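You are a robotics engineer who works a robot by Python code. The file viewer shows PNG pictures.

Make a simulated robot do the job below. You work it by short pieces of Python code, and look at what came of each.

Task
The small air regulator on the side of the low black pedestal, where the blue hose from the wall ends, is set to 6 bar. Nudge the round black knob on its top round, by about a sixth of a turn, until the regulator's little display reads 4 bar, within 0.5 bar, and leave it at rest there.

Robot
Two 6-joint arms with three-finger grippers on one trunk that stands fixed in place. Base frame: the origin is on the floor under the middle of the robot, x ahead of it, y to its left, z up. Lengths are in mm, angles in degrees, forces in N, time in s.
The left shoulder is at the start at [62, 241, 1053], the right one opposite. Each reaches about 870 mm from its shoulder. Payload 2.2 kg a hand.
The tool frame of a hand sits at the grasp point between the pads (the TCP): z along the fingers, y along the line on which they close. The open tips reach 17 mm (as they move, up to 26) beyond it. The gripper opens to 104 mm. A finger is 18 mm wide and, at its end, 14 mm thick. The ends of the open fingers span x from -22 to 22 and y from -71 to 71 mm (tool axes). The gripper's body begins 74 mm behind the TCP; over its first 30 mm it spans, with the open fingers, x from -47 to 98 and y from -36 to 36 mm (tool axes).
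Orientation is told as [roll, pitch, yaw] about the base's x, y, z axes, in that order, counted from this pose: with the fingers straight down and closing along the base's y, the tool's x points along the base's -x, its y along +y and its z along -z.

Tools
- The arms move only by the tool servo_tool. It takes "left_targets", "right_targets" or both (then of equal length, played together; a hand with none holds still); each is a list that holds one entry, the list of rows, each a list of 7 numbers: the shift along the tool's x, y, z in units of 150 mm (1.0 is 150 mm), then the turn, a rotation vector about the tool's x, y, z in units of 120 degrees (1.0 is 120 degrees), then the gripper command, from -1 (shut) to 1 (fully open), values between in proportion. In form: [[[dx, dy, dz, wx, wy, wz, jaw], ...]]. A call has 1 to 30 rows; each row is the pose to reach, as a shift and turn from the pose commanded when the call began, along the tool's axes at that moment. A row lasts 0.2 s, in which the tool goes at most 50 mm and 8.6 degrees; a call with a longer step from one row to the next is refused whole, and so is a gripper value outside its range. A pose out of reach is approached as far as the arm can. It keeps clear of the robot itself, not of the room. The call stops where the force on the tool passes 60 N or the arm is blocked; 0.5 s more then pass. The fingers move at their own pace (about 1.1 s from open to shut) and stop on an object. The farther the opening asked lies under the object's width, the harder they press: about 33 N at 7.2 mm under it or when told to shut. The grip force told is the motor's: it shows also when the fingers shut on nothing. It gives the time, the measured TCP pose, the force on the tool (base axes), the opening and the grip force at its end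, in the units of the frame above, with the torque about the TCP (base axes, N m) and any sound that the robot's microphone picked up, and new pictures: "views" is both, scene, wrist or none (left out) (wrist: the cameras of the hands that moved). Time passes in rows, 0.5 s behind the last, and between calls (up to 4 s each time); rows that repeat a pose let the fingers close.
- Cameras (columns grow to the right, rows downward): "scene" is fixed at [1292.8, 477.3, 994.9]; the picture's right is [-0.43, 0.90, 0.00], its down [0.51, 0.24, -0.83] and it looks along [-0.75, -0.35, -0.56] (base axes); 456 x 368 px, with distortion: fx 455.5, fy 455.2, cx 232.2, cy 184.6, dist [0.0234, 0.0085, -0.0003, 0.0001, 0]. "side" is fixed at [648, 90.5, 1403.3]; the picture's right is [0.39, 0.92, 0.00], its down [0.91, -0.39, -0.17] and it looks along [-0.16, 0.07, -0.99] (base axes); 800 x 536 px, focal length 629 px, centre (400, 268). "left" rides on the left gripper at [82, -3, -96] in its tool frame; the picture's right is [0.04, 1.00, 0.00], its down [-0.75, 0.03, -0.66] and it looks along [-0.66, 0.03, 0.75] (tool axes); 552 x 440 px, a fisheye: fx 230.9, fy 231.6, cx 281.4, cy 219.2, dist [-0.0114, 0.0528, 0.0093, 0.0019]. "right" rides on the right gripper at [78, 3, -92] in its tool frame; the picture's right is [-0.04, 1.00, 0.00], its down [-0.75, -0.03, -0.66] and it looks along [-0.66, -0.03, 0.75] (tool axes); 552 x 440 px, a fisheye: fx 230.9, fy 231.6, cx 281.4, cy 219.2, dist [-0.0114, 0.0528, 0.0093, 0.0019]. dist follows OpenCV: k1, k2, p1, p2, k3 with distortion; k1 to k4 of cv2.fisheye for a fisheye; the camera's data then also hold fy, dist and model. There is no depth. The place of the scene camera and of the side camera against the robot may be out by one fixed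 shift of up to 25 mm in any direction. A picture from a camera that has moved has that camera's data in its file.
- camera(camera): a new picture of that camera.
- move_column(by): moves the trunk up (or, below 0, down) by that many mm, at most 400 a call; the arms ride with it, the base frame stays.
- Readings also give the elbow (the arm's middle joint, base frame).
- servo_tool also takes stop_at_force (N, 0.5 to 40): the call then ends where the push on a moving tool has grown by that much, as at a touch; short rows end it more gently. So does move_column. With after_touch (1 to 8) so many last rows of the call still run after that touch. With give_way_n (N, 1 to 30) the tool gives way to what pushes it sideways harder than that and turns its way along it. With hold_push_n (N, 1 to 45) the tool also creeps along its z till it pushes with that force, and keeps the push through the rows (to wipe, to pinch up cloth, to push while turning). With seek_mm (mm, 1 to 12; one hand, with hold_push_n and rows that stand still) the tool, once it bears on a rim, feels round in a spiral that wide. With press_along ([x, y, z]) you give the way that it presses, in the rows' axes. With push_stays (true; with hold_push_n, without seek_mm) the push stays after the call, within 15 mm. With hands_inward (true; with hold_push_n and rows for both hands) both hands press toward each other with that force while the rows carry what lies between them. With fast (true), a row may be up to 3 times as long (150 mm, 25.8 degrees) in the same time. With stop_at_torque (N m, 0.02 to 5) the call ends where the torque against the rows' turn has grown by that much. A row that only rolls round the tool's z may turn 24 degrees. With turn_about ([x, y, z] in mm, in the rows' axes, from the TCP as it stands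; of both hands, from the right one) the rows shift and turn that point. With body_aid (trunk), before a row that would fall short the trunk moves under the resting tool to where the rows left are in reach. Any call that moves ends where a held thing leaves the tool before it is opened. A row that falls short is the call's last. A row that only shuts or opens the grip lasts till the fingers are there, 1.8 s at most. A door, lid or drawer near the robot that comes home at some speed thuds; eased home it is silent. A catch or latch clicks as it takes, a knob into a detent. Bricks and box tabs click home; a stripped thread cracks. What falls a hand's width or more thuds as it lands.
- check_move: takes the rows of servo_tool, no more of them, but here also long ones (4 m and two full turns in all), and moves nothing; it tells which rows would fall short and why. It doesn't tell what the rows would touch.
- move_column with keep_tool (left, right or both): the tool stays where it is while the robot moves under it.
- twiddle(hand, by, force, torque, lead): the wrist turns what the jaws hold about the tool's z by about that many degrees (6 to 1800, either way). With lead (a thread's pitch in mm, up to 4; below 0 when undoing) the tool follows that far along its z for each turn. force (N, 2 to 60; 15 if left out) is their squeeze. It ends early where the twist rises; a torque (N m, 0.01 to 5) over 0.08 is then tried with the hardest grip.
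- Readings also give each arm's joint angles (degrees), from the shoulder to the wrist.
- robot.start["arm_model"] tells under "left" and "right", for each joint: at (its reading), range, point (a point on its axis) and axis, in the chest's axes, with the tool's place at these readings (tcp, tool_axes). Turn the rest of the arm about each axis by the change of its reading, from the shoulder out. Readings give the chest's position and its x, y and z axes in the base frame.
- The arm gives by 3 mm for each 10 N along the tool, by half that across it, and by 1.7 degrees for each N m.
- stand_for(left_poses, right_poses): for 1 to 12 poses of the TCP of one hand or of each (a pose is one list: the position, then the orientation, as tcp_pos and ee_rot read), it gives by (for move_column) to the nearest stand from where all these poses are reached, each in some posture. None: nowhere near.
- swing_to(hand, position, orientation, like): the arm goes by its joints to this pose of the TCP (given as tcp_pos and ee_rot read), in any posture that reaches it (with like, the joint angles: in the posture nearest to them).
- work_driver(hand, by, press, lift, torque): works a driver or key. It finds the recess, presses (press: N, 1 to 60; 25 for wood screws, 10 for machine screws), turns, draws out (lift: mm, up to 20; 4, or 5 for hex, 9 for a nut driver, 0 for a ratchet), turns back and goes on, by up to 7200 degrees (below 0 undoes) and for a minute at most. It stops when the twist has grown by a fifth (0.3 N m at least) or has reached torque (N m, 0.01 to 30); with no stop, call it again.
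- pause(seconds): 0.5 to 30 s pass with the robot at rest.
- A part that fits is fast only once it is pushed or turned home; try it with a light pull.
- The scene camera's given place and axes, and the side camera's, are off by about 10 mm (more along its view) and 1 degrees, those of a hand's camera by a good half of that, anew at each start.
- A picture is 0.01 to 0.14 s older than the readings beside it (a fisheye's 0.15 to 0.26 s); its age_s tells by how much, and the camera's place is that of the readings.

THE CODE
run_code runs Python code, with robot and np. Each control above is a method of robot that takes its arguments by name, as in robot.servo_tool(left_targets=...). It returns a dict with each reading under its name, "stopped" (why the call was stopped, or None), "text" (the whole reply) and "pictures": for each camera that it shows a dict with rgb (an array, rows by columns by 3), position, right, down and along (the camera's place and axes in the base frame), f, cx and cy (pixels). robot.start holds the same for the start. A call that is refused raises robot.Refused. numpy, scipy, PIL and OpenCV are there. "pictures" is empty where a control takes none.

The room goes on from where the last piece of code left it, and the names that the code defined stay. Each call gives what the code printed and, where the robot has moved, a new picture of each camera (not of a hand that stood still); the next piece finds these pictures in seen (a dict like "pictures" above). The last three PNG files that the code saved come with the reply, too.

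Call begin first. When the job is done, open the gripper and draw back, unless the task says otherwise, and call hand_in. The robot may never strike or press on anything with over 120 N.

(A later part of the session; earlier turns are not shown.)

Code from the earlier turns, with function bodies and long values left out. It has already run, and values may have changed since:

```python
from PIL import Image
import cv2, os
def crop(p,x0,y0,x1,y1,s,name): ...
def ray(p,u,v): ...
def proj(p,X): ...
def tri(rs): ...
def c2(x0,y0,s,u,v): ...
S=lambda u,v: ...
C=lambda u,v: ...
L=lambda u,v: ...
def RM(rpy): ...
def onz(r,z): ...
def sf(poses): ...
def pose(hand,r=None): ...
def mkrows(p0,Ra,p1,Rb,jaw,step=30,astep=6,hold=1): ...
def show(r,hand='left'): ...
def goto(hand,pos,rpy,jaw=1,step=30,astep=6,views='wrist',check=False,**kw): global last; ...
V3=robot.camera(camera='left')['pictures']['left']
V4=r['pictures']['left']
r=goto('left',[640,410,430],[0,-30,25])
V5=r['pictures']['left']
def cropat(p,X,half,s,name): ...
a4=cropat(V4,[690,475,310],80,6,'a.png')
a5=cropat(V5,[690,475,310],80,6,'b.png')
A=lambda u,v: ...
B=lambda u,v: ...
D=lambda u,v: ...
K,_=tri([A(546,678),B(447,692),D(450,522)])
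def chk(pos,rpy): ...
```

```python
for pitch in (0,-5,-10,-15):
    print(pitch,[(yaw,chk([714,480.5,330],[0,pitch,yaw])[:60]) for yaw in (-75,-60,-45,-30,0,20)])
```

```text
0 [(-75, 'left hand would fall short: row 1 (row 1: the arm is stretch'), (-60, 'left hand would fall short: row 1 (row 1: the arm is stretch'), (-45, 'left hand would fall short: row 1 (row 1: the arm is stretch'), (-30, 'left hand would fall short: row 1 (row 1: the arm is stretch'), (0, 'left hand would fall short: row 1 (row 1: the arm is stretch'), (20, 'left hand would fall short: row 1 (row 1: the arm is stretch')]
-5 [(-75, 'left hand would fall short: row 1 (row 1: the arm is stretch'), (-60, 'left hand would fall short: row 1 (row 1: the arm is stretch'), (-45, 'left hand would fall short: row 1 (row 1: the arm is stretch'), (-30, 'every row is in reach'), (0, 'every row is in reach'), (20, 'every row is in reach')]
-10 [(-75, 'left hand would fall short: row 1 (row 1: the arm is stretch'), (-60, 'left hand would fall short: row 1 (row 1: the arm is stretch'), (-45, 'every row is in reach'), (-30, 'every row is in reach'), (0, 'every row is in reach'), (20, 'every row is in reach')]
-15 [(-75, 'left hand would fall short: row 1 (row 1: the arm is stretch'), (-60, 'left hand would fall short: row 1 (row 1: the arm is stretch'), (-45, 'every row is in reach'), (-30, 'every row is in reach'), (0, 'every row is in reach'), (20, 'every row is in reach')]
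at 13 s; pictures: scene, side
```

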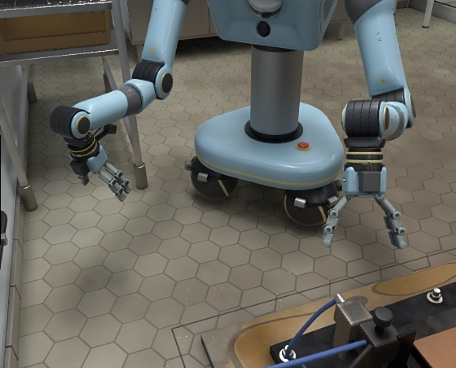

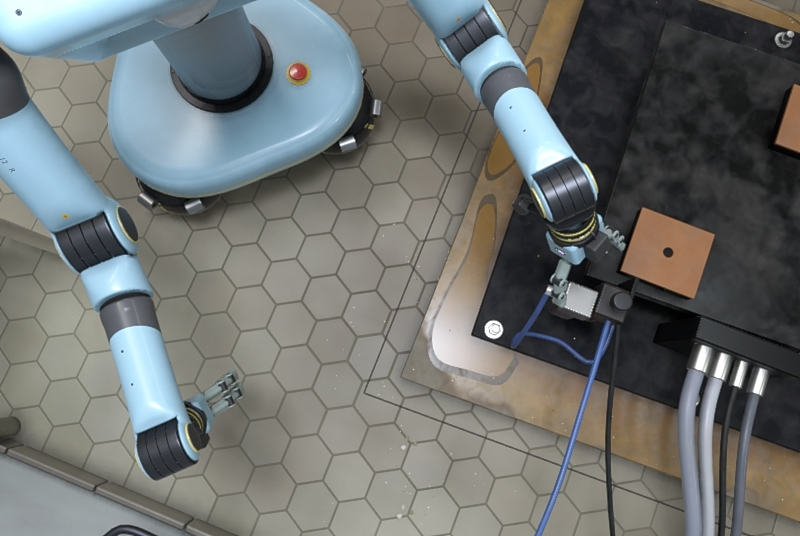

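```python
G=np.array([714,480.5,335.]); rp=[0,-15,-30]
r=goto('left',[680,490,430],rp,jaw=0.2,views='none')
r=goto('left',G-45*RM(rp)[:,2],rp,jaw=0.2,step=15)
V6=robot.camera(camera='left')['pictures']['left']
def overlay(p,Kc,name,box=(170,60,400,290),s=4):
    x0,y0,x1,y1=box
    im=np.array(Image.fromarray(p['rgb'].astype(np.uint8)).crop(box).resize(((x1-x0)*s,(y1-y0)*s),Image.BICUBIC))
    im=(255*(im/255.)**0.7).astype(np.uint8)
    t=np.linspace(0,2*np.pi,24,endpoint=False)
    for dz,col in ((0,(0,255,0)),(-18,(255,255,0))):
        for u,v in proj(p,np.array(Kc)+np.stack([16*np.cos(t),16*np.sin(t),0*t+dz],1)):
            cv2.circle(im,(int((u+.5-x0)*s),int((v+.5-y0)*s)),1,col,-1)
    Image.fromarray(im).save(name)
overlay(V6,K,'a.png')
```

```text
t 15.6 stopped None tcp_pos=[682.5, 489.9, 430.6] ee_rot=[-0.1, -15.2, -30.0] ft_force=[0.2, -0.4, 0.3] ft_torque=[0.01, 0.03, -0.01] gripper_width=62.1 gripper_force=0.0 joint angles=[63.9, 33.3, 0.0, 65.0, 37.9, -93.0, -42.3]
   left joints allow a turn about the tool's z of: [130.0, -210.0]
   trunk travel left (down, up): [0.0, 742.0]
t 16.8 stopped None tcp_pos=[705.4, 486.2, 379.9] ee_rot=[0.1, -14.6, -30.1] ft_force=[-1.0, -0.1, -0.3] ft_torque=[-0.01, 0.02, 0.01] gripper_width=62.1 gripper_force=0.0 joint angles=[68.5, 28.6, 0.0, 50.5, 32.4, -84.3, -48.0]
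   left joints allow a turn about the tool's z of: [120.0, -220.0]
   trunk travel left (down, up): [0.0, 742.0]
at 17 s; pictures: scene, left, side, a.png
```

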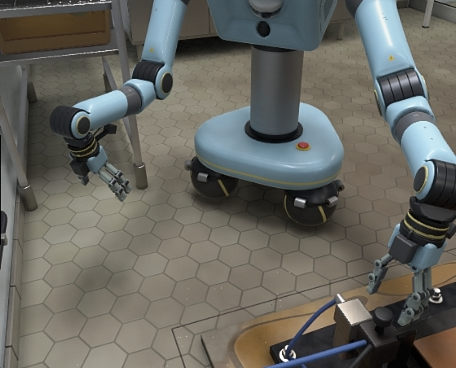

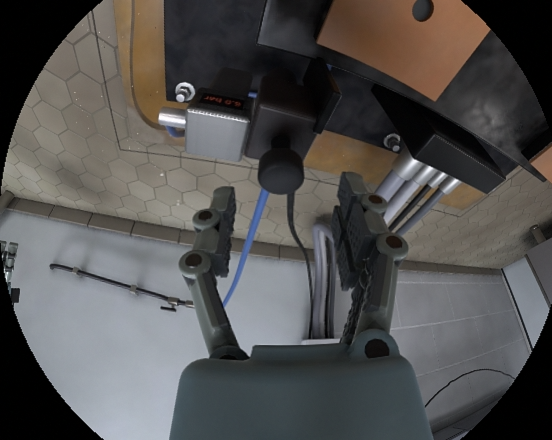

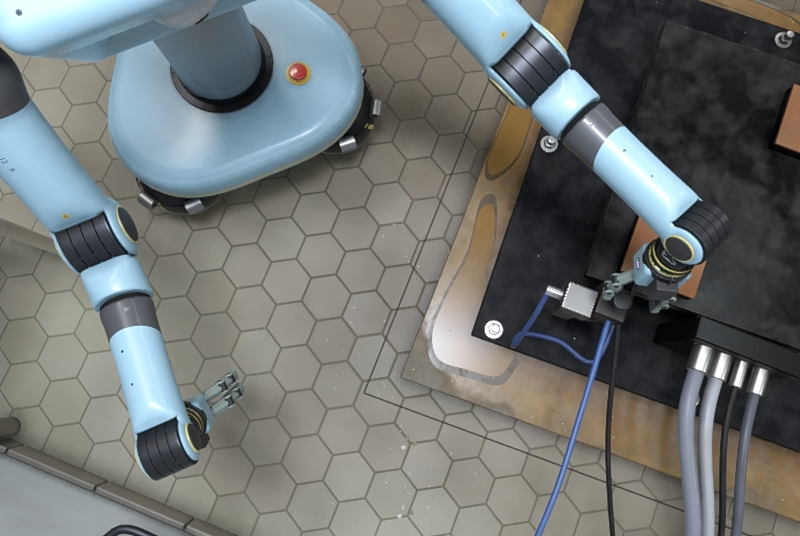

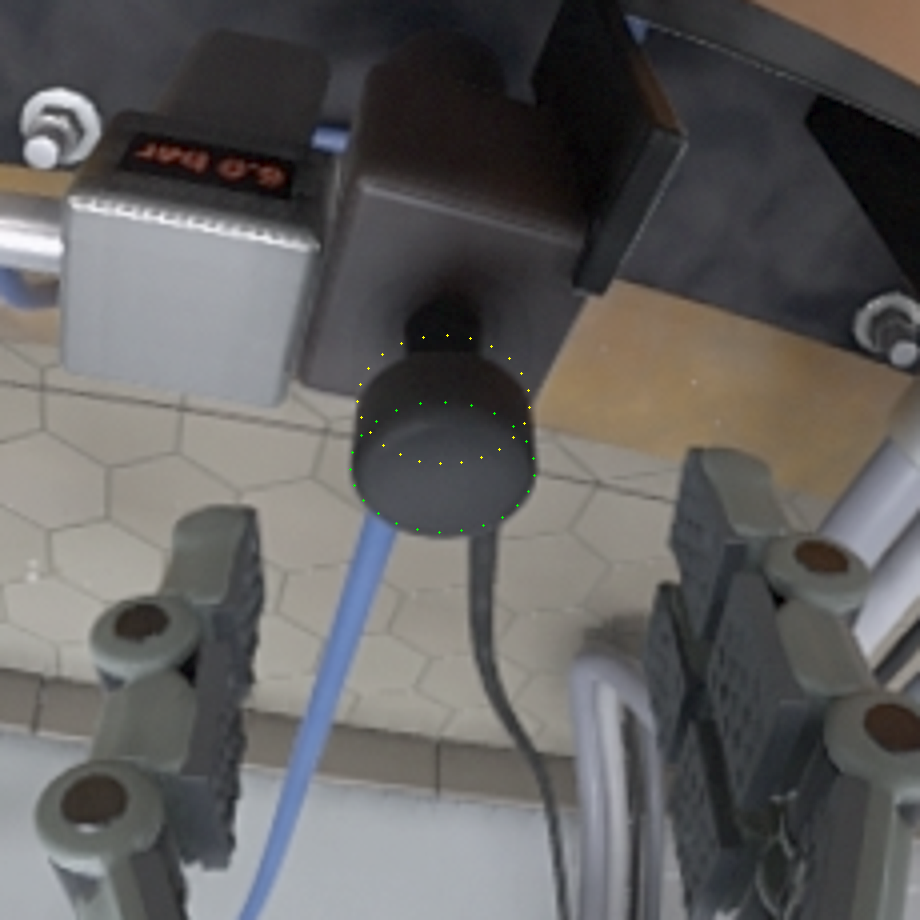

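```python
G=np.array([714,480.3,334.])
r=goto('left',G,rp,jaw=0.2,step=8,stop_at_force=6)
last=robot.pause(seconds=0.5); show(last)
V7=robot.camera(camera='left')['pictures']['left']
overlay(V7,K,'a.png',box=(150,70,400,320))
```

```text
t 19.2 stopped None tcp_pos=[711.6, 481.5, 332.9] ee_rot=[0.1, -15.3, -30.0] ft_force=[0.1, 0.1, 0.4] ft_torque=[0.02, 0.02, -0.02] gripper_width=62.1 gripper_force=0.0 joint angles=[71.2, 25.9, 0.0, 38.3, 30.8, -75.0, -52.3]
   left joints allow a turn about the tool's z of: [120.0, -220.0]
   trunk travel left (down, up): [0.0, 742.0]
t 19.8 stopped None tcp_pos=[711.8, 481.4, 332.9] ee_rot=[0.1, -15.3, -30.0] ft_force=[0.3, -1.4, -0.1] ft_torque=[-0.01, -0.03, 0.03] gripper_width=62.1 gripper_force=0.0 joint angles=[71.3, 25.9, 0.0, 38.3, 30.8, -75.0, -52.3]
   trunk travel left (down, up): [0.0, 742.0]
at 20 s; pictures: scene, left, side, a.png
```

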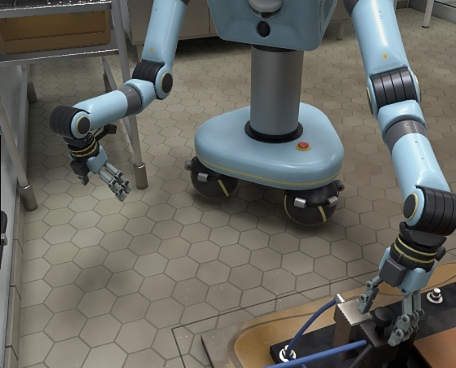

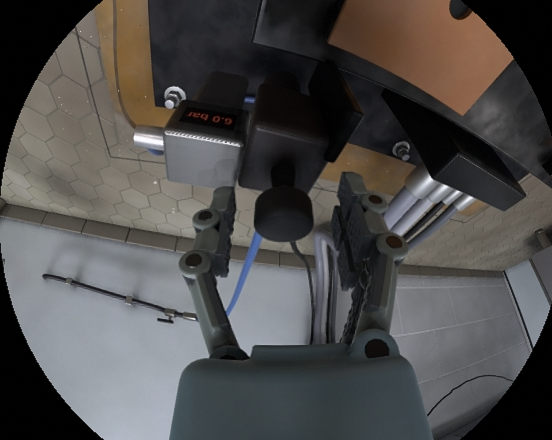

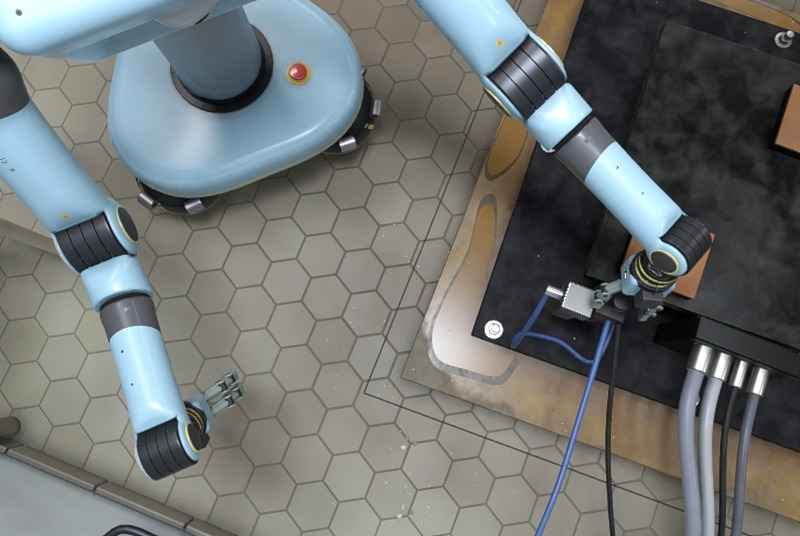

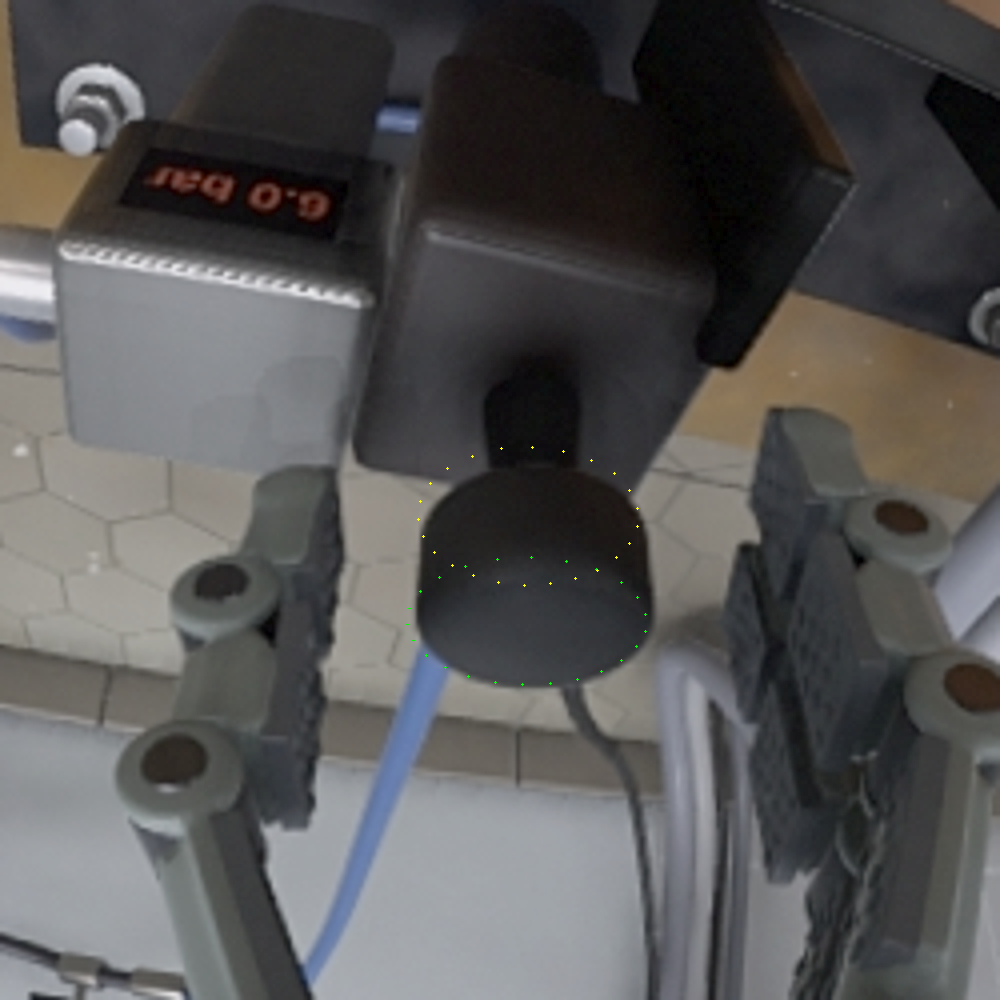

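```python
def jw(w): return w/104*2-1
def rel(d,jaw,n=2,hold=1,**kw):
    global last
    p0,Ra=pose('left'); dl=Ra.T@np.array(d,float)
    rows=[[float(x) for x in dl*i/n/150]+[0,0,0,jaw] for i in range(1,n+1)]
    last=robot.servo_tool(left_targets=[rows+[rows[-1]]*hold],**kw); show(last); return last
rel([2.3,-0.3,0.5],jw(44),hold=2)
r=rel([0,0,0],jw(27),n=1,hold=4,views='wrist')
def disp(name='a.png'):
    p=robot.camera(camera='left')['pictures']['left']
    # rectified view of the display face
    c=np.array([666.5,447.5,275.]); ex=np.array([-0.7071,-0.7071,0]); ez=np.array([0,0,1.])
    uu,vv=np.meshgrid(np.linspace(-32,32,640),np.linspace(22,-22,440))
    X=c+uu[...,None]*ex+vv[...,None]*ez
    m=proj(p,X.reshape(-1,3)).reshape(440,640,2).astype(np.float32)
    im=cv2.remap(p['rgb'].astype(np.uint8),m[...,0],m[...,1],cv2.INTER_CUBIC)
    Image.fromarray((255*(im/255.)**0.7).astype(np.uint8)).save(name); return p
p=disp('b.png'); overlay(p,K,'a.png',box=(150,70,400,320))
```

```text
t 20.6 stopped None tcp_pos=[716.5, 481.7, 333.0] ee_rot=[0.1, -15.3, -30.0] ft_force=[-0.1, -0.4, 0.2] ft_torque=[-0.02, 0.01, 0.01] gripper_width=44.1 gripper_force=0.0 joint angles=[72.5, 25.8, 0.0, 36.2, 30.4, -74.3, -53.0]
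   left joints allow a turn about the tool's z of: [120.0, -220.0]
   trunk travel left (down, up): [0.0, 742.0]
t 22.2 stopped None tcp_pos=[713.4, 478.2, 333.0] ee_rot=[-0.4, -15.2, -30.1] ft_force=[-9.3, -9.8, 2.5] ft_torque=[-0.02, 0.06, 0.03] gripper_width=31.6 gripper_force=19.1 joint angles=[72.0, 25.7, 0.0, 37.0, 30.7, -75.0, -52.7]
   left joints allow a turn about the tool's z of: [120.0, -220.0]
   trunk travel left (down, up): [0.0, 742.0]
at 22 s; pictures: scene, left, side, b.png, a.png
```

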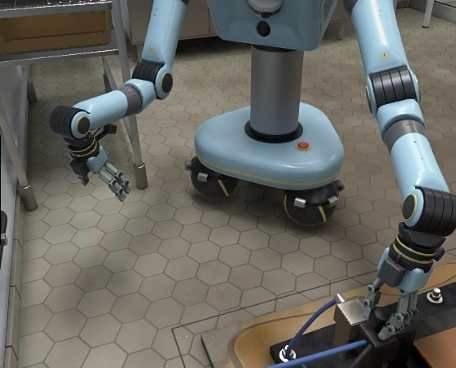

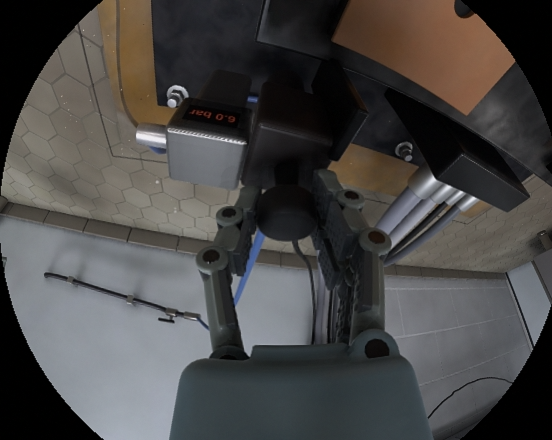

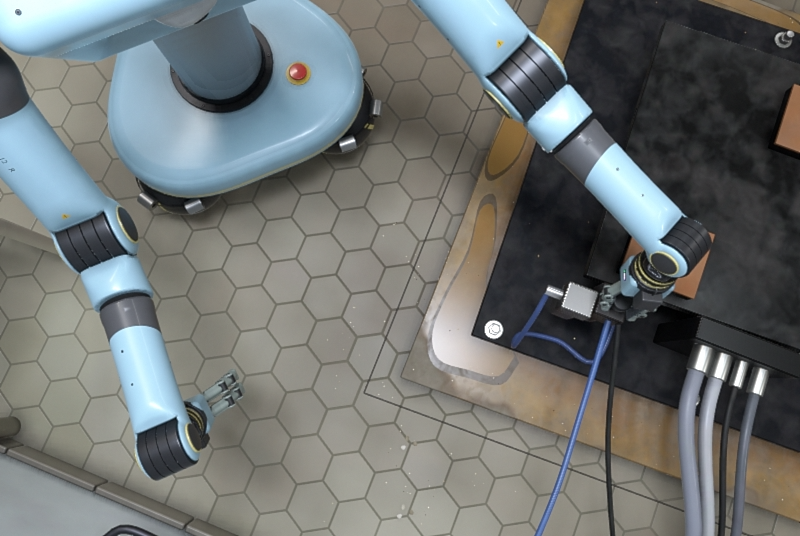

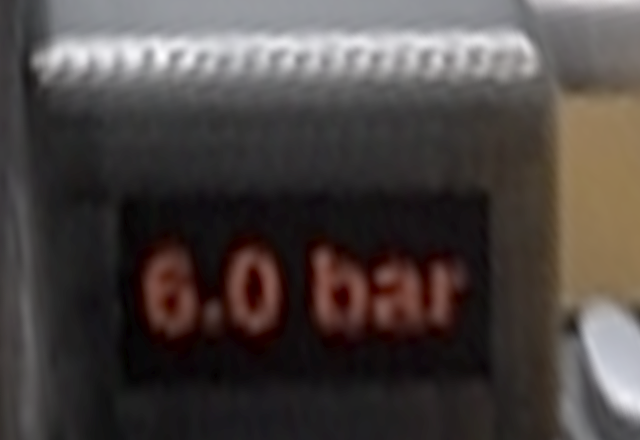

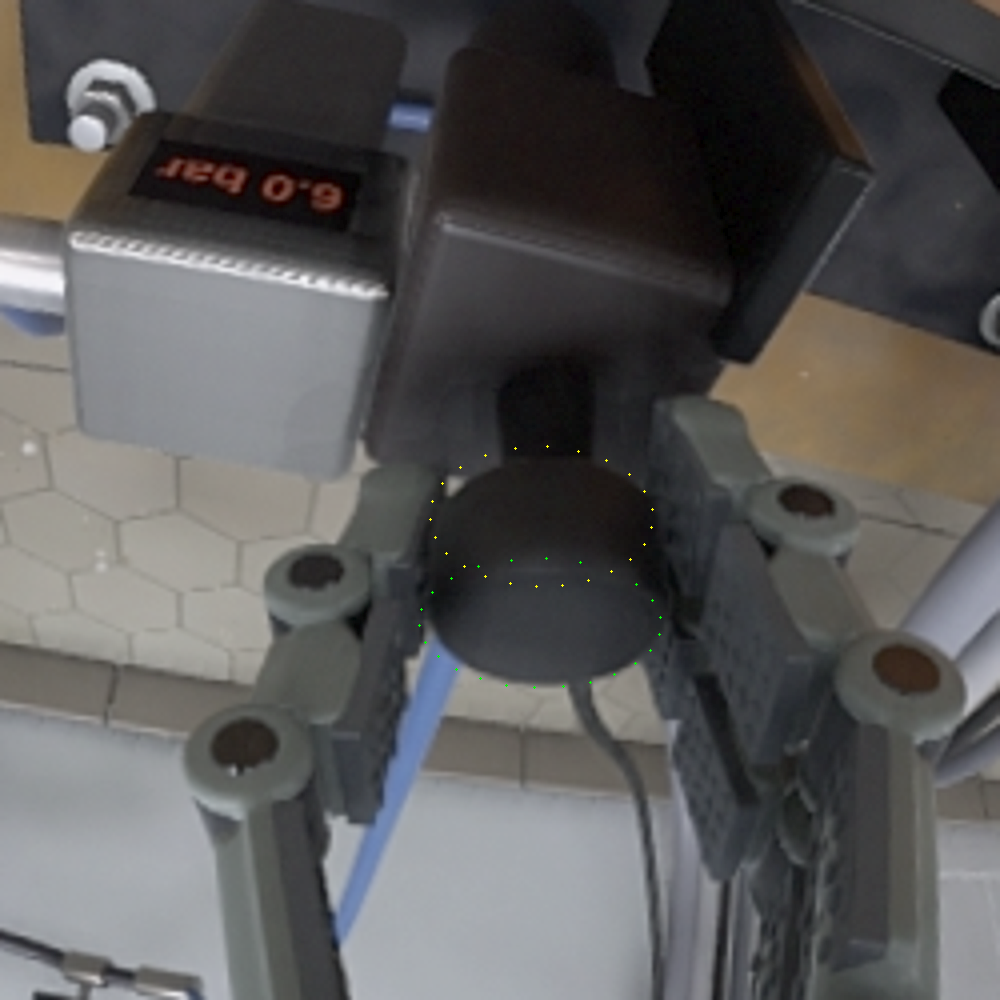

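```python
rel([-2.0,-2.1,0.3],jw(27),hold=3)
def turn(deg,jaw,per=3,hold=2,**kw):
    global last
    p0,Ra=pose('left'); ax=Ra.T@np.array([0,0,1.])
    n=int(np.ceil(abs(deg)/per))
    rows=[[0,0,0]+[float(x) for x in ax*deg*i/n/120]+[jaw] for i in range(1,n+1)]
    last=robot.servo_tool(left_targets=[rows+[rows[-1]]*hold],**kw); show(last); return last
turn(15,jw(27),stop_at_torque=0.8)
p=disp('b.png'); overlay(p,K,'a.png',box=(150,70,400,320))
```

```text
t 23.5 stopped None tcp_pos=[713.3, 478.1, 333.0] ee_rot=[-0.3, -15.4, -30.1] ft_force=[2.3, 0.3, 0.5] ft_torque=[-0.24, 0.08, -0.01] gripper_width=31.9 gripper_force=19.3 joint angles=[71.5, 25.8, 0.0, 37.9, 30.9, -75.1, -52.5]
   left joints allow a turn about the tool's z of: [120.0, -220.0]
   trunk travel left (down, up): [0.0, 742.0]
t 24.9 stopped None tcp_pos=[713.4, 478.4, 333.0] ee_rot=[-0.2, -15.3, -15.2] ft_force=[1.8, -1.2, -0.2] ft_torque=[-0.17, 0.05, -0.07] gripper_width=31.8 gripper_force=19.0 joint angles=[67.9, 25.3, 0.0, 44.6, 27.9, -74.7, -34.4]
   left joints allow a turn about the tool's z of: [130.0, -200.0]
   trunk travel left (down, up): [0.0, 742.0]
at 25 s; pictures: scene, left, side, b.png, a.png
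```

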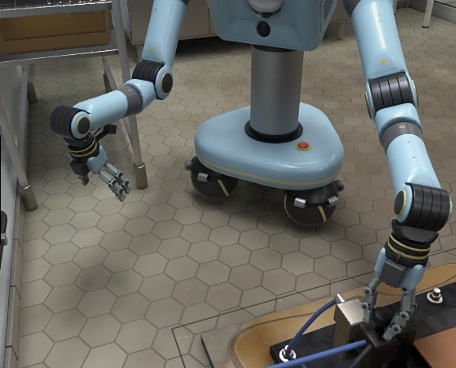

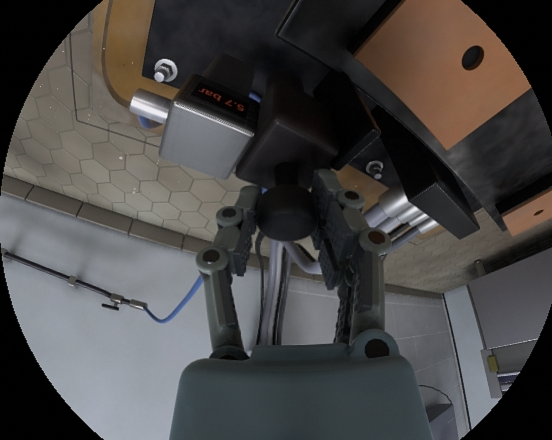

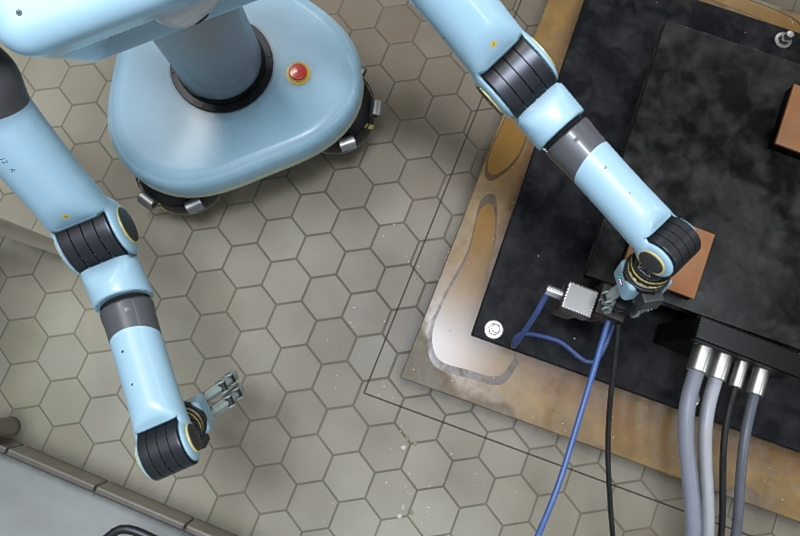

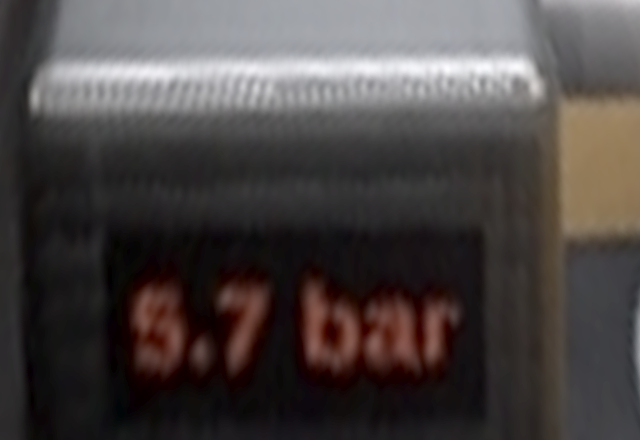

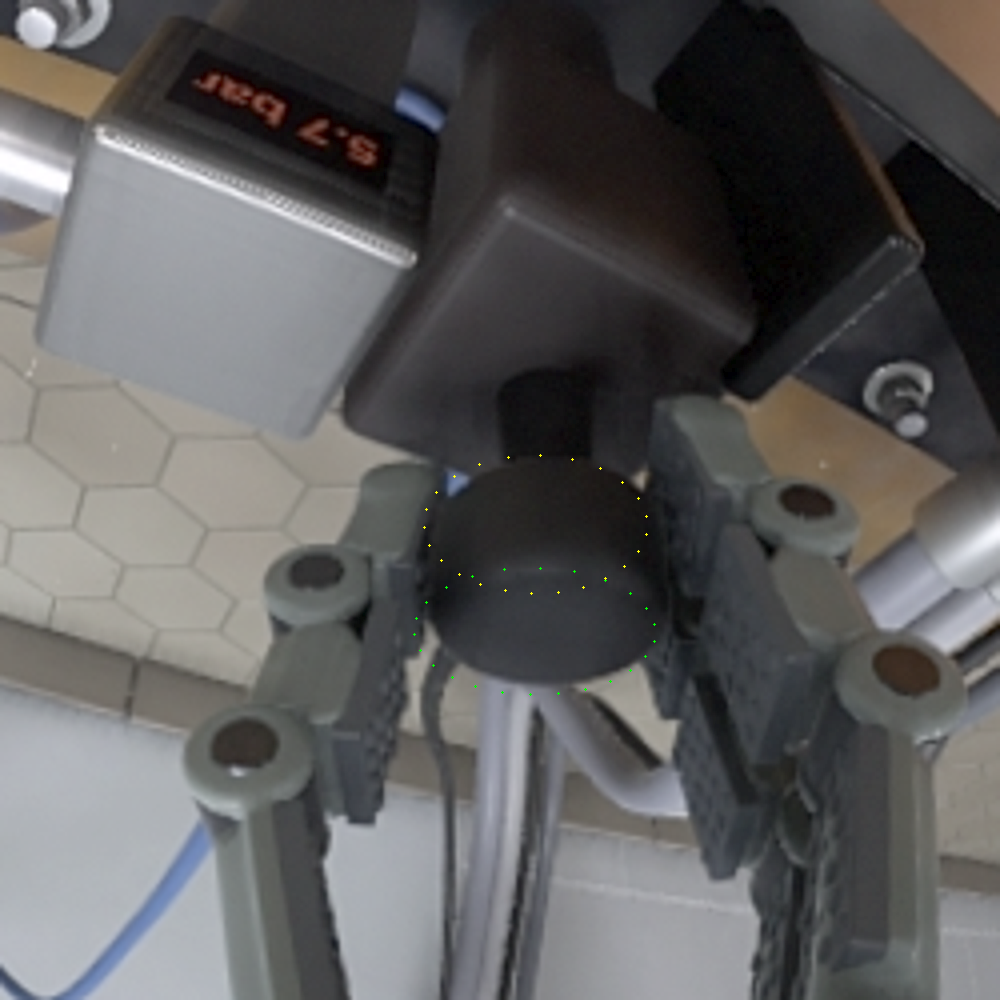

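```python
last=robot.pause(seconds=2); p=disp('a.png')
turn(25,jw(27),stop_at_torque=0.8)
last=robot.pause(seconds=2); show(last)
p=disp('b.png')
```

```text
t 29.2 stopped None tcp_pos=[712.8, 479.0, 331.6] ee_rot=[0.0, -15.4, 9.8] ft_force=[3.4, 1.4, -2.4] ft_torque=[-0.03, -0.03, -0.02] gripper_width=31.8 gripper_force=19.4 joint angles=[65.1, 23.7, 0.0, 50.5, 20.3, -74.5, -5.3]
   left joints allow a turn about the tool's z of: [160.0, -170.0]
   trunk travel left (down, up): [0.0, 742.0]
t 31.2 stopped None tcp_pos=[712.8, 479.0, 331.6] ee_rot=[0.0, -15.4, 9.9] ft_force=[3.8, 0.1, -1.8] ft_torque=[0.13, -0.04, -0.01] gripper_width=31.8 gripper_force=19.5 joint angles=[65.1, 23.7, 0.0, 50.5, 20.2, -74.5, -5.2]
   trunk travel left (down, up): [0.0, 742.0]
at 31 s; pictures: scene, left, side, a.png, b.png
```

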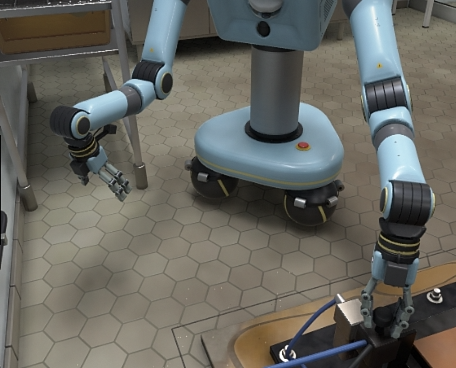

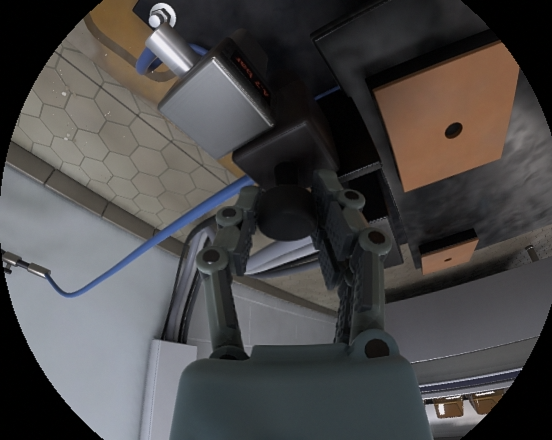

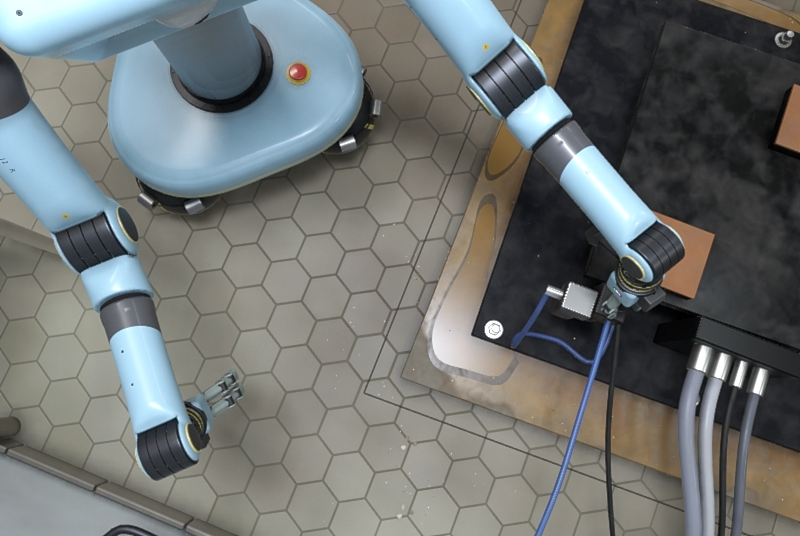

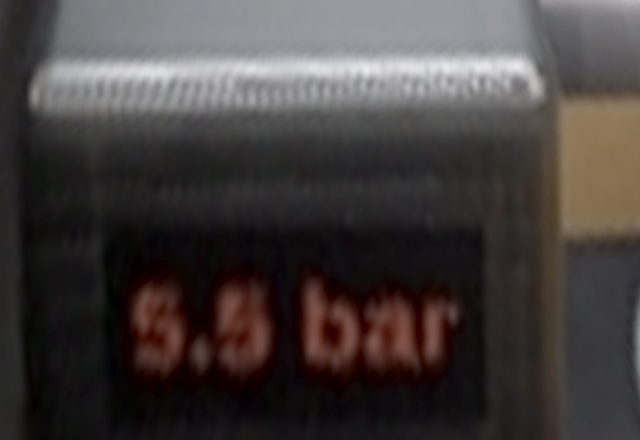

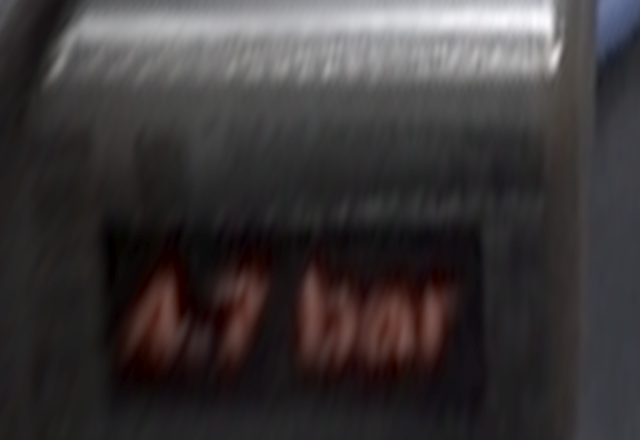

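```python
turn(20,jw(27),stop_at_torque=0.8)
last=robot.pause(seconds=1); show(last)
rel([0,0,0],jw(62),n=1,hold=3)
p0,Ra=pose('left')
goto('left',p0+[0,0,50],last['left_ee_rot'],jaw=jw(62),step=10,views='none')
goto('left',[680,505,390],[0,-25,-30],jaw=jw(62),step=15,views='none')
last=robot.pause(seconds=3)
p=disp('b.png')
```

```text
t 33.1 stopped None tcp_pos=[712.6, 479.5, 331.6] ee_rot=[-0.1, -15.5, 29.8] ft_force=[2.4, 0.7, -0.8] ft_torque=[-0.08, -0.02, -0.07] gripper_width=31.8 gripper_force=18.9 joint angles=[65.3, 21.8, 0.0, 51.1, 12.9, -75.4, 16.9]
   left joints allow a turn about the tool's z of: [190.0, -150.0]
   trunk travel left (down, up): [0.0, 742.0]
t 34.1 stopped None tcp_pos=[712.6, 479.5, 331.6] ee_rot=[-0.1, -15.6, 29.9] ft_force=[1.8, 1.0, -0.5] ft_torque=[-0.26, -0.15, -0.05] gripper_width=31.8 gripper_force=19.1 joint angles=[65.3, 21.8, 0.0, 51.2, 12.8, -75.4, 17.0]
   trunk travel left (down, up): [0.0, 742.0]
t 35.5 stopped None tcp_pos=[712.1, 477.4, 332.5] ee_rot=[-0.1, -15.6, 29.9] ft_force=[-0.6, -0.1, -0.7] ft_torque=[0.02, 0.01, 0.01] gripper_width=62.3 gripper_force=0.0 joint angles=[65.1, 21.8, 0.0, 51.6, 12.8, -75.7, 17.1]
   left joints allow a turn about the tool's z of: [190.0, -150.0]
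   trunk travel left (down, up): [0.0, 742.0]
t 37.9 stopped None tcp_pos=[713.4, 476.0, 383.2] ee_rot=[-0.1, -15.6, 29.9] ft_force=[1.0, 0.6, 0.3] ft_torque=[-0.01, 0.03, -0.02] gripper_width=62.3 gripper_force=0.1 joint angles=[64.7, 23.3, 0.0, 60.9, 14.0, -84.5, 18.4]
   left joints allow a turn about the tool's z of: [190.0, -150.0]
   trunk travel left (down, up): [0.0, 742.0]
t 40.4 stopped None tcp_pos=[680.4, 505.9, 391.6] ee_rot=[0.0, -24.9, -30.2] ft_force=[0.7, 0.2, 0.2] ft_torque=[-0.01, -0.03, -0.01] gripper_width=62.3 gripper_force=0.1 joint angles=[57.7, 36.7, 0.0, 61.8, 49.8, -79.0, -47.5]
   left joints allow a turn about the tool's z of: [120.0, -220.0]
   trunk travel left (down, up): [0.0, 742.0]
at 43 s; pictures: scene, left, side, b.png
```

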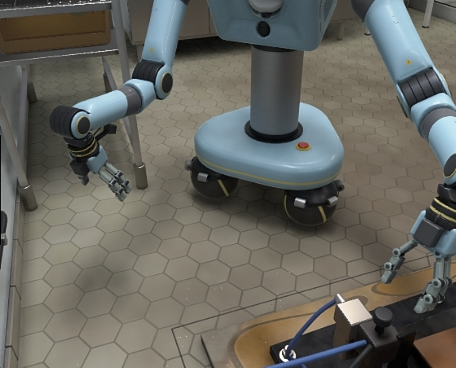

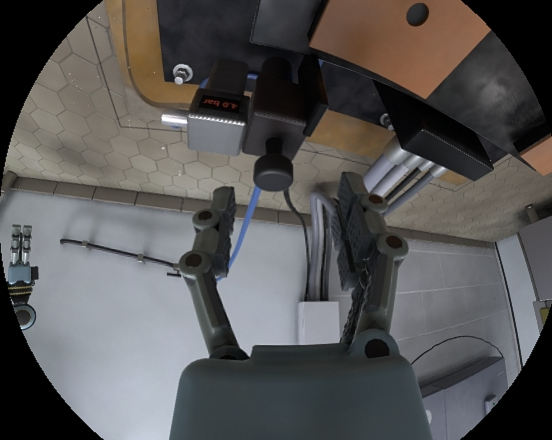

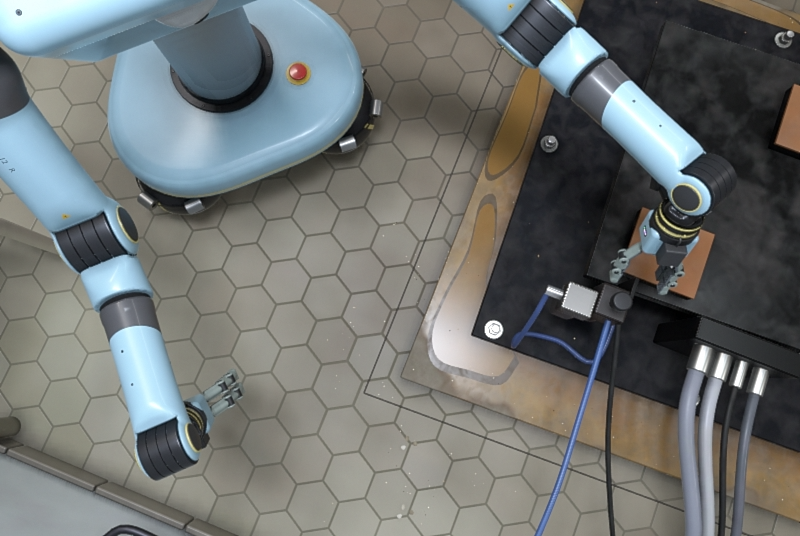

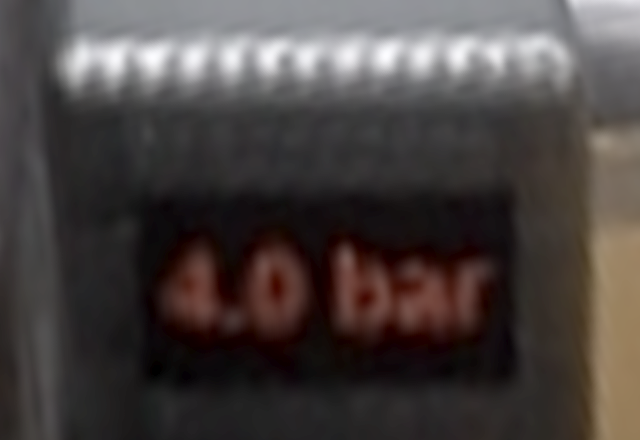

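```python
last=robot.pause(seconds=8); p=disp('a.png')
goto('left',[610,550,430],[0,-30,-20],jaw=1,step=20,views='none')
last=robot.pause(seconds=1); p=disp('b.png')
goto('left',[550,510,480],[0,-30,-10],jaw=1,step=20,views='none')
```

```text
t 53.1 stopped None tcp_pos=[609.1, 551.7, 428.2] ee_rot=[0.0, -29.7, -19.9] ft_force=[-0.6, -0.2, -0.8] ft_torque=[0.01, 0.01, -0.01] gripper_width=103.2 gripper_force=0.0 joint angles=[36.4, 55.5, 0.0, 81.5, 68.9, -67.0, -29.3]
   left joints allow a turn about the tool's z of: [140.0, -200.0]
   trunk travel left (down, up): [0.0, 742.0]
t 56.4 stopped None tcp_pos=[560.3, 514.0, 473.7] ee_rot=[0.1, -30.0, -11.2] ft_force=[-0.3, -0.3, -0.6] ft_torque=[0.03, -0.03, -0.01] gripper_width=103.2 gripper_force=0.0 joint angles=[5.9, 88.0, 0.0, 104.7, 78.3, -39.2, 7.0]
   left hand out of reach, approached as far as the arm can: row 5 (row 5: the arm can't take that pose from this posture; short by 11.0 mm and 1.0 degrees)
   left joints allow a turn about the tool's z of: [180.0, -160.0]
   trunk travel left (down, up): [0.0, 742.0]
at 56 s; pictures: scene, left, side, a.png, b.png
```

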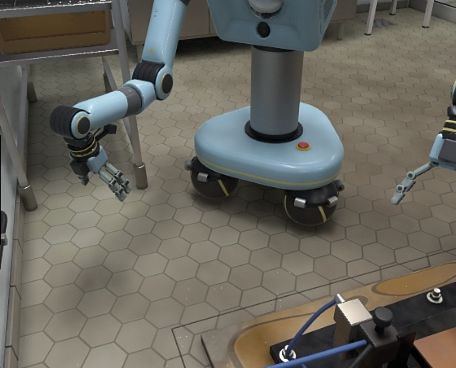

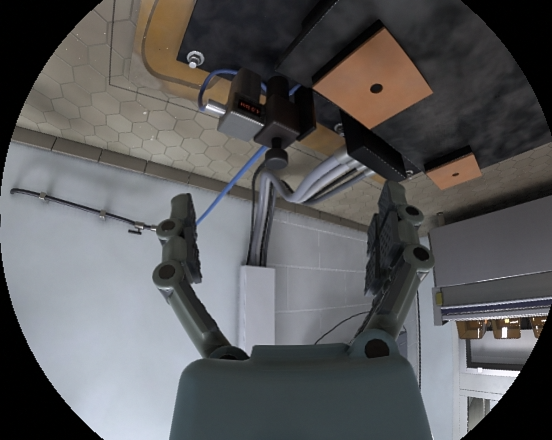

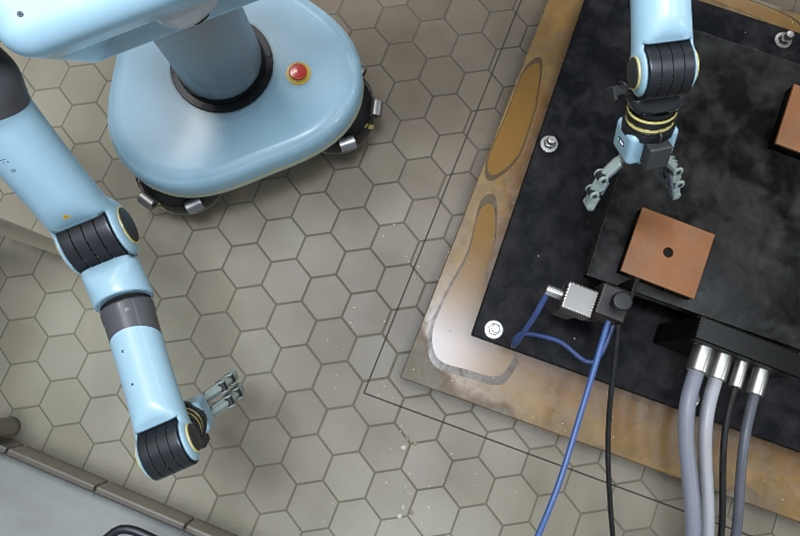

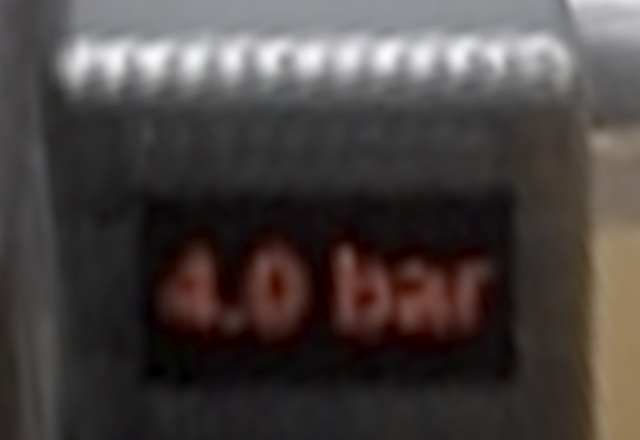

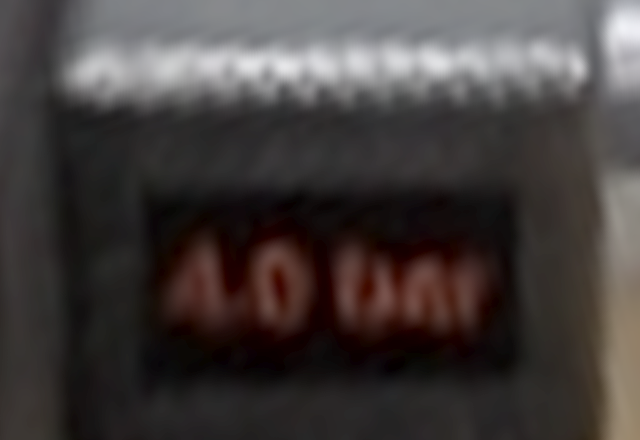

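Request:
hand_in()

```text
Handed in.
```

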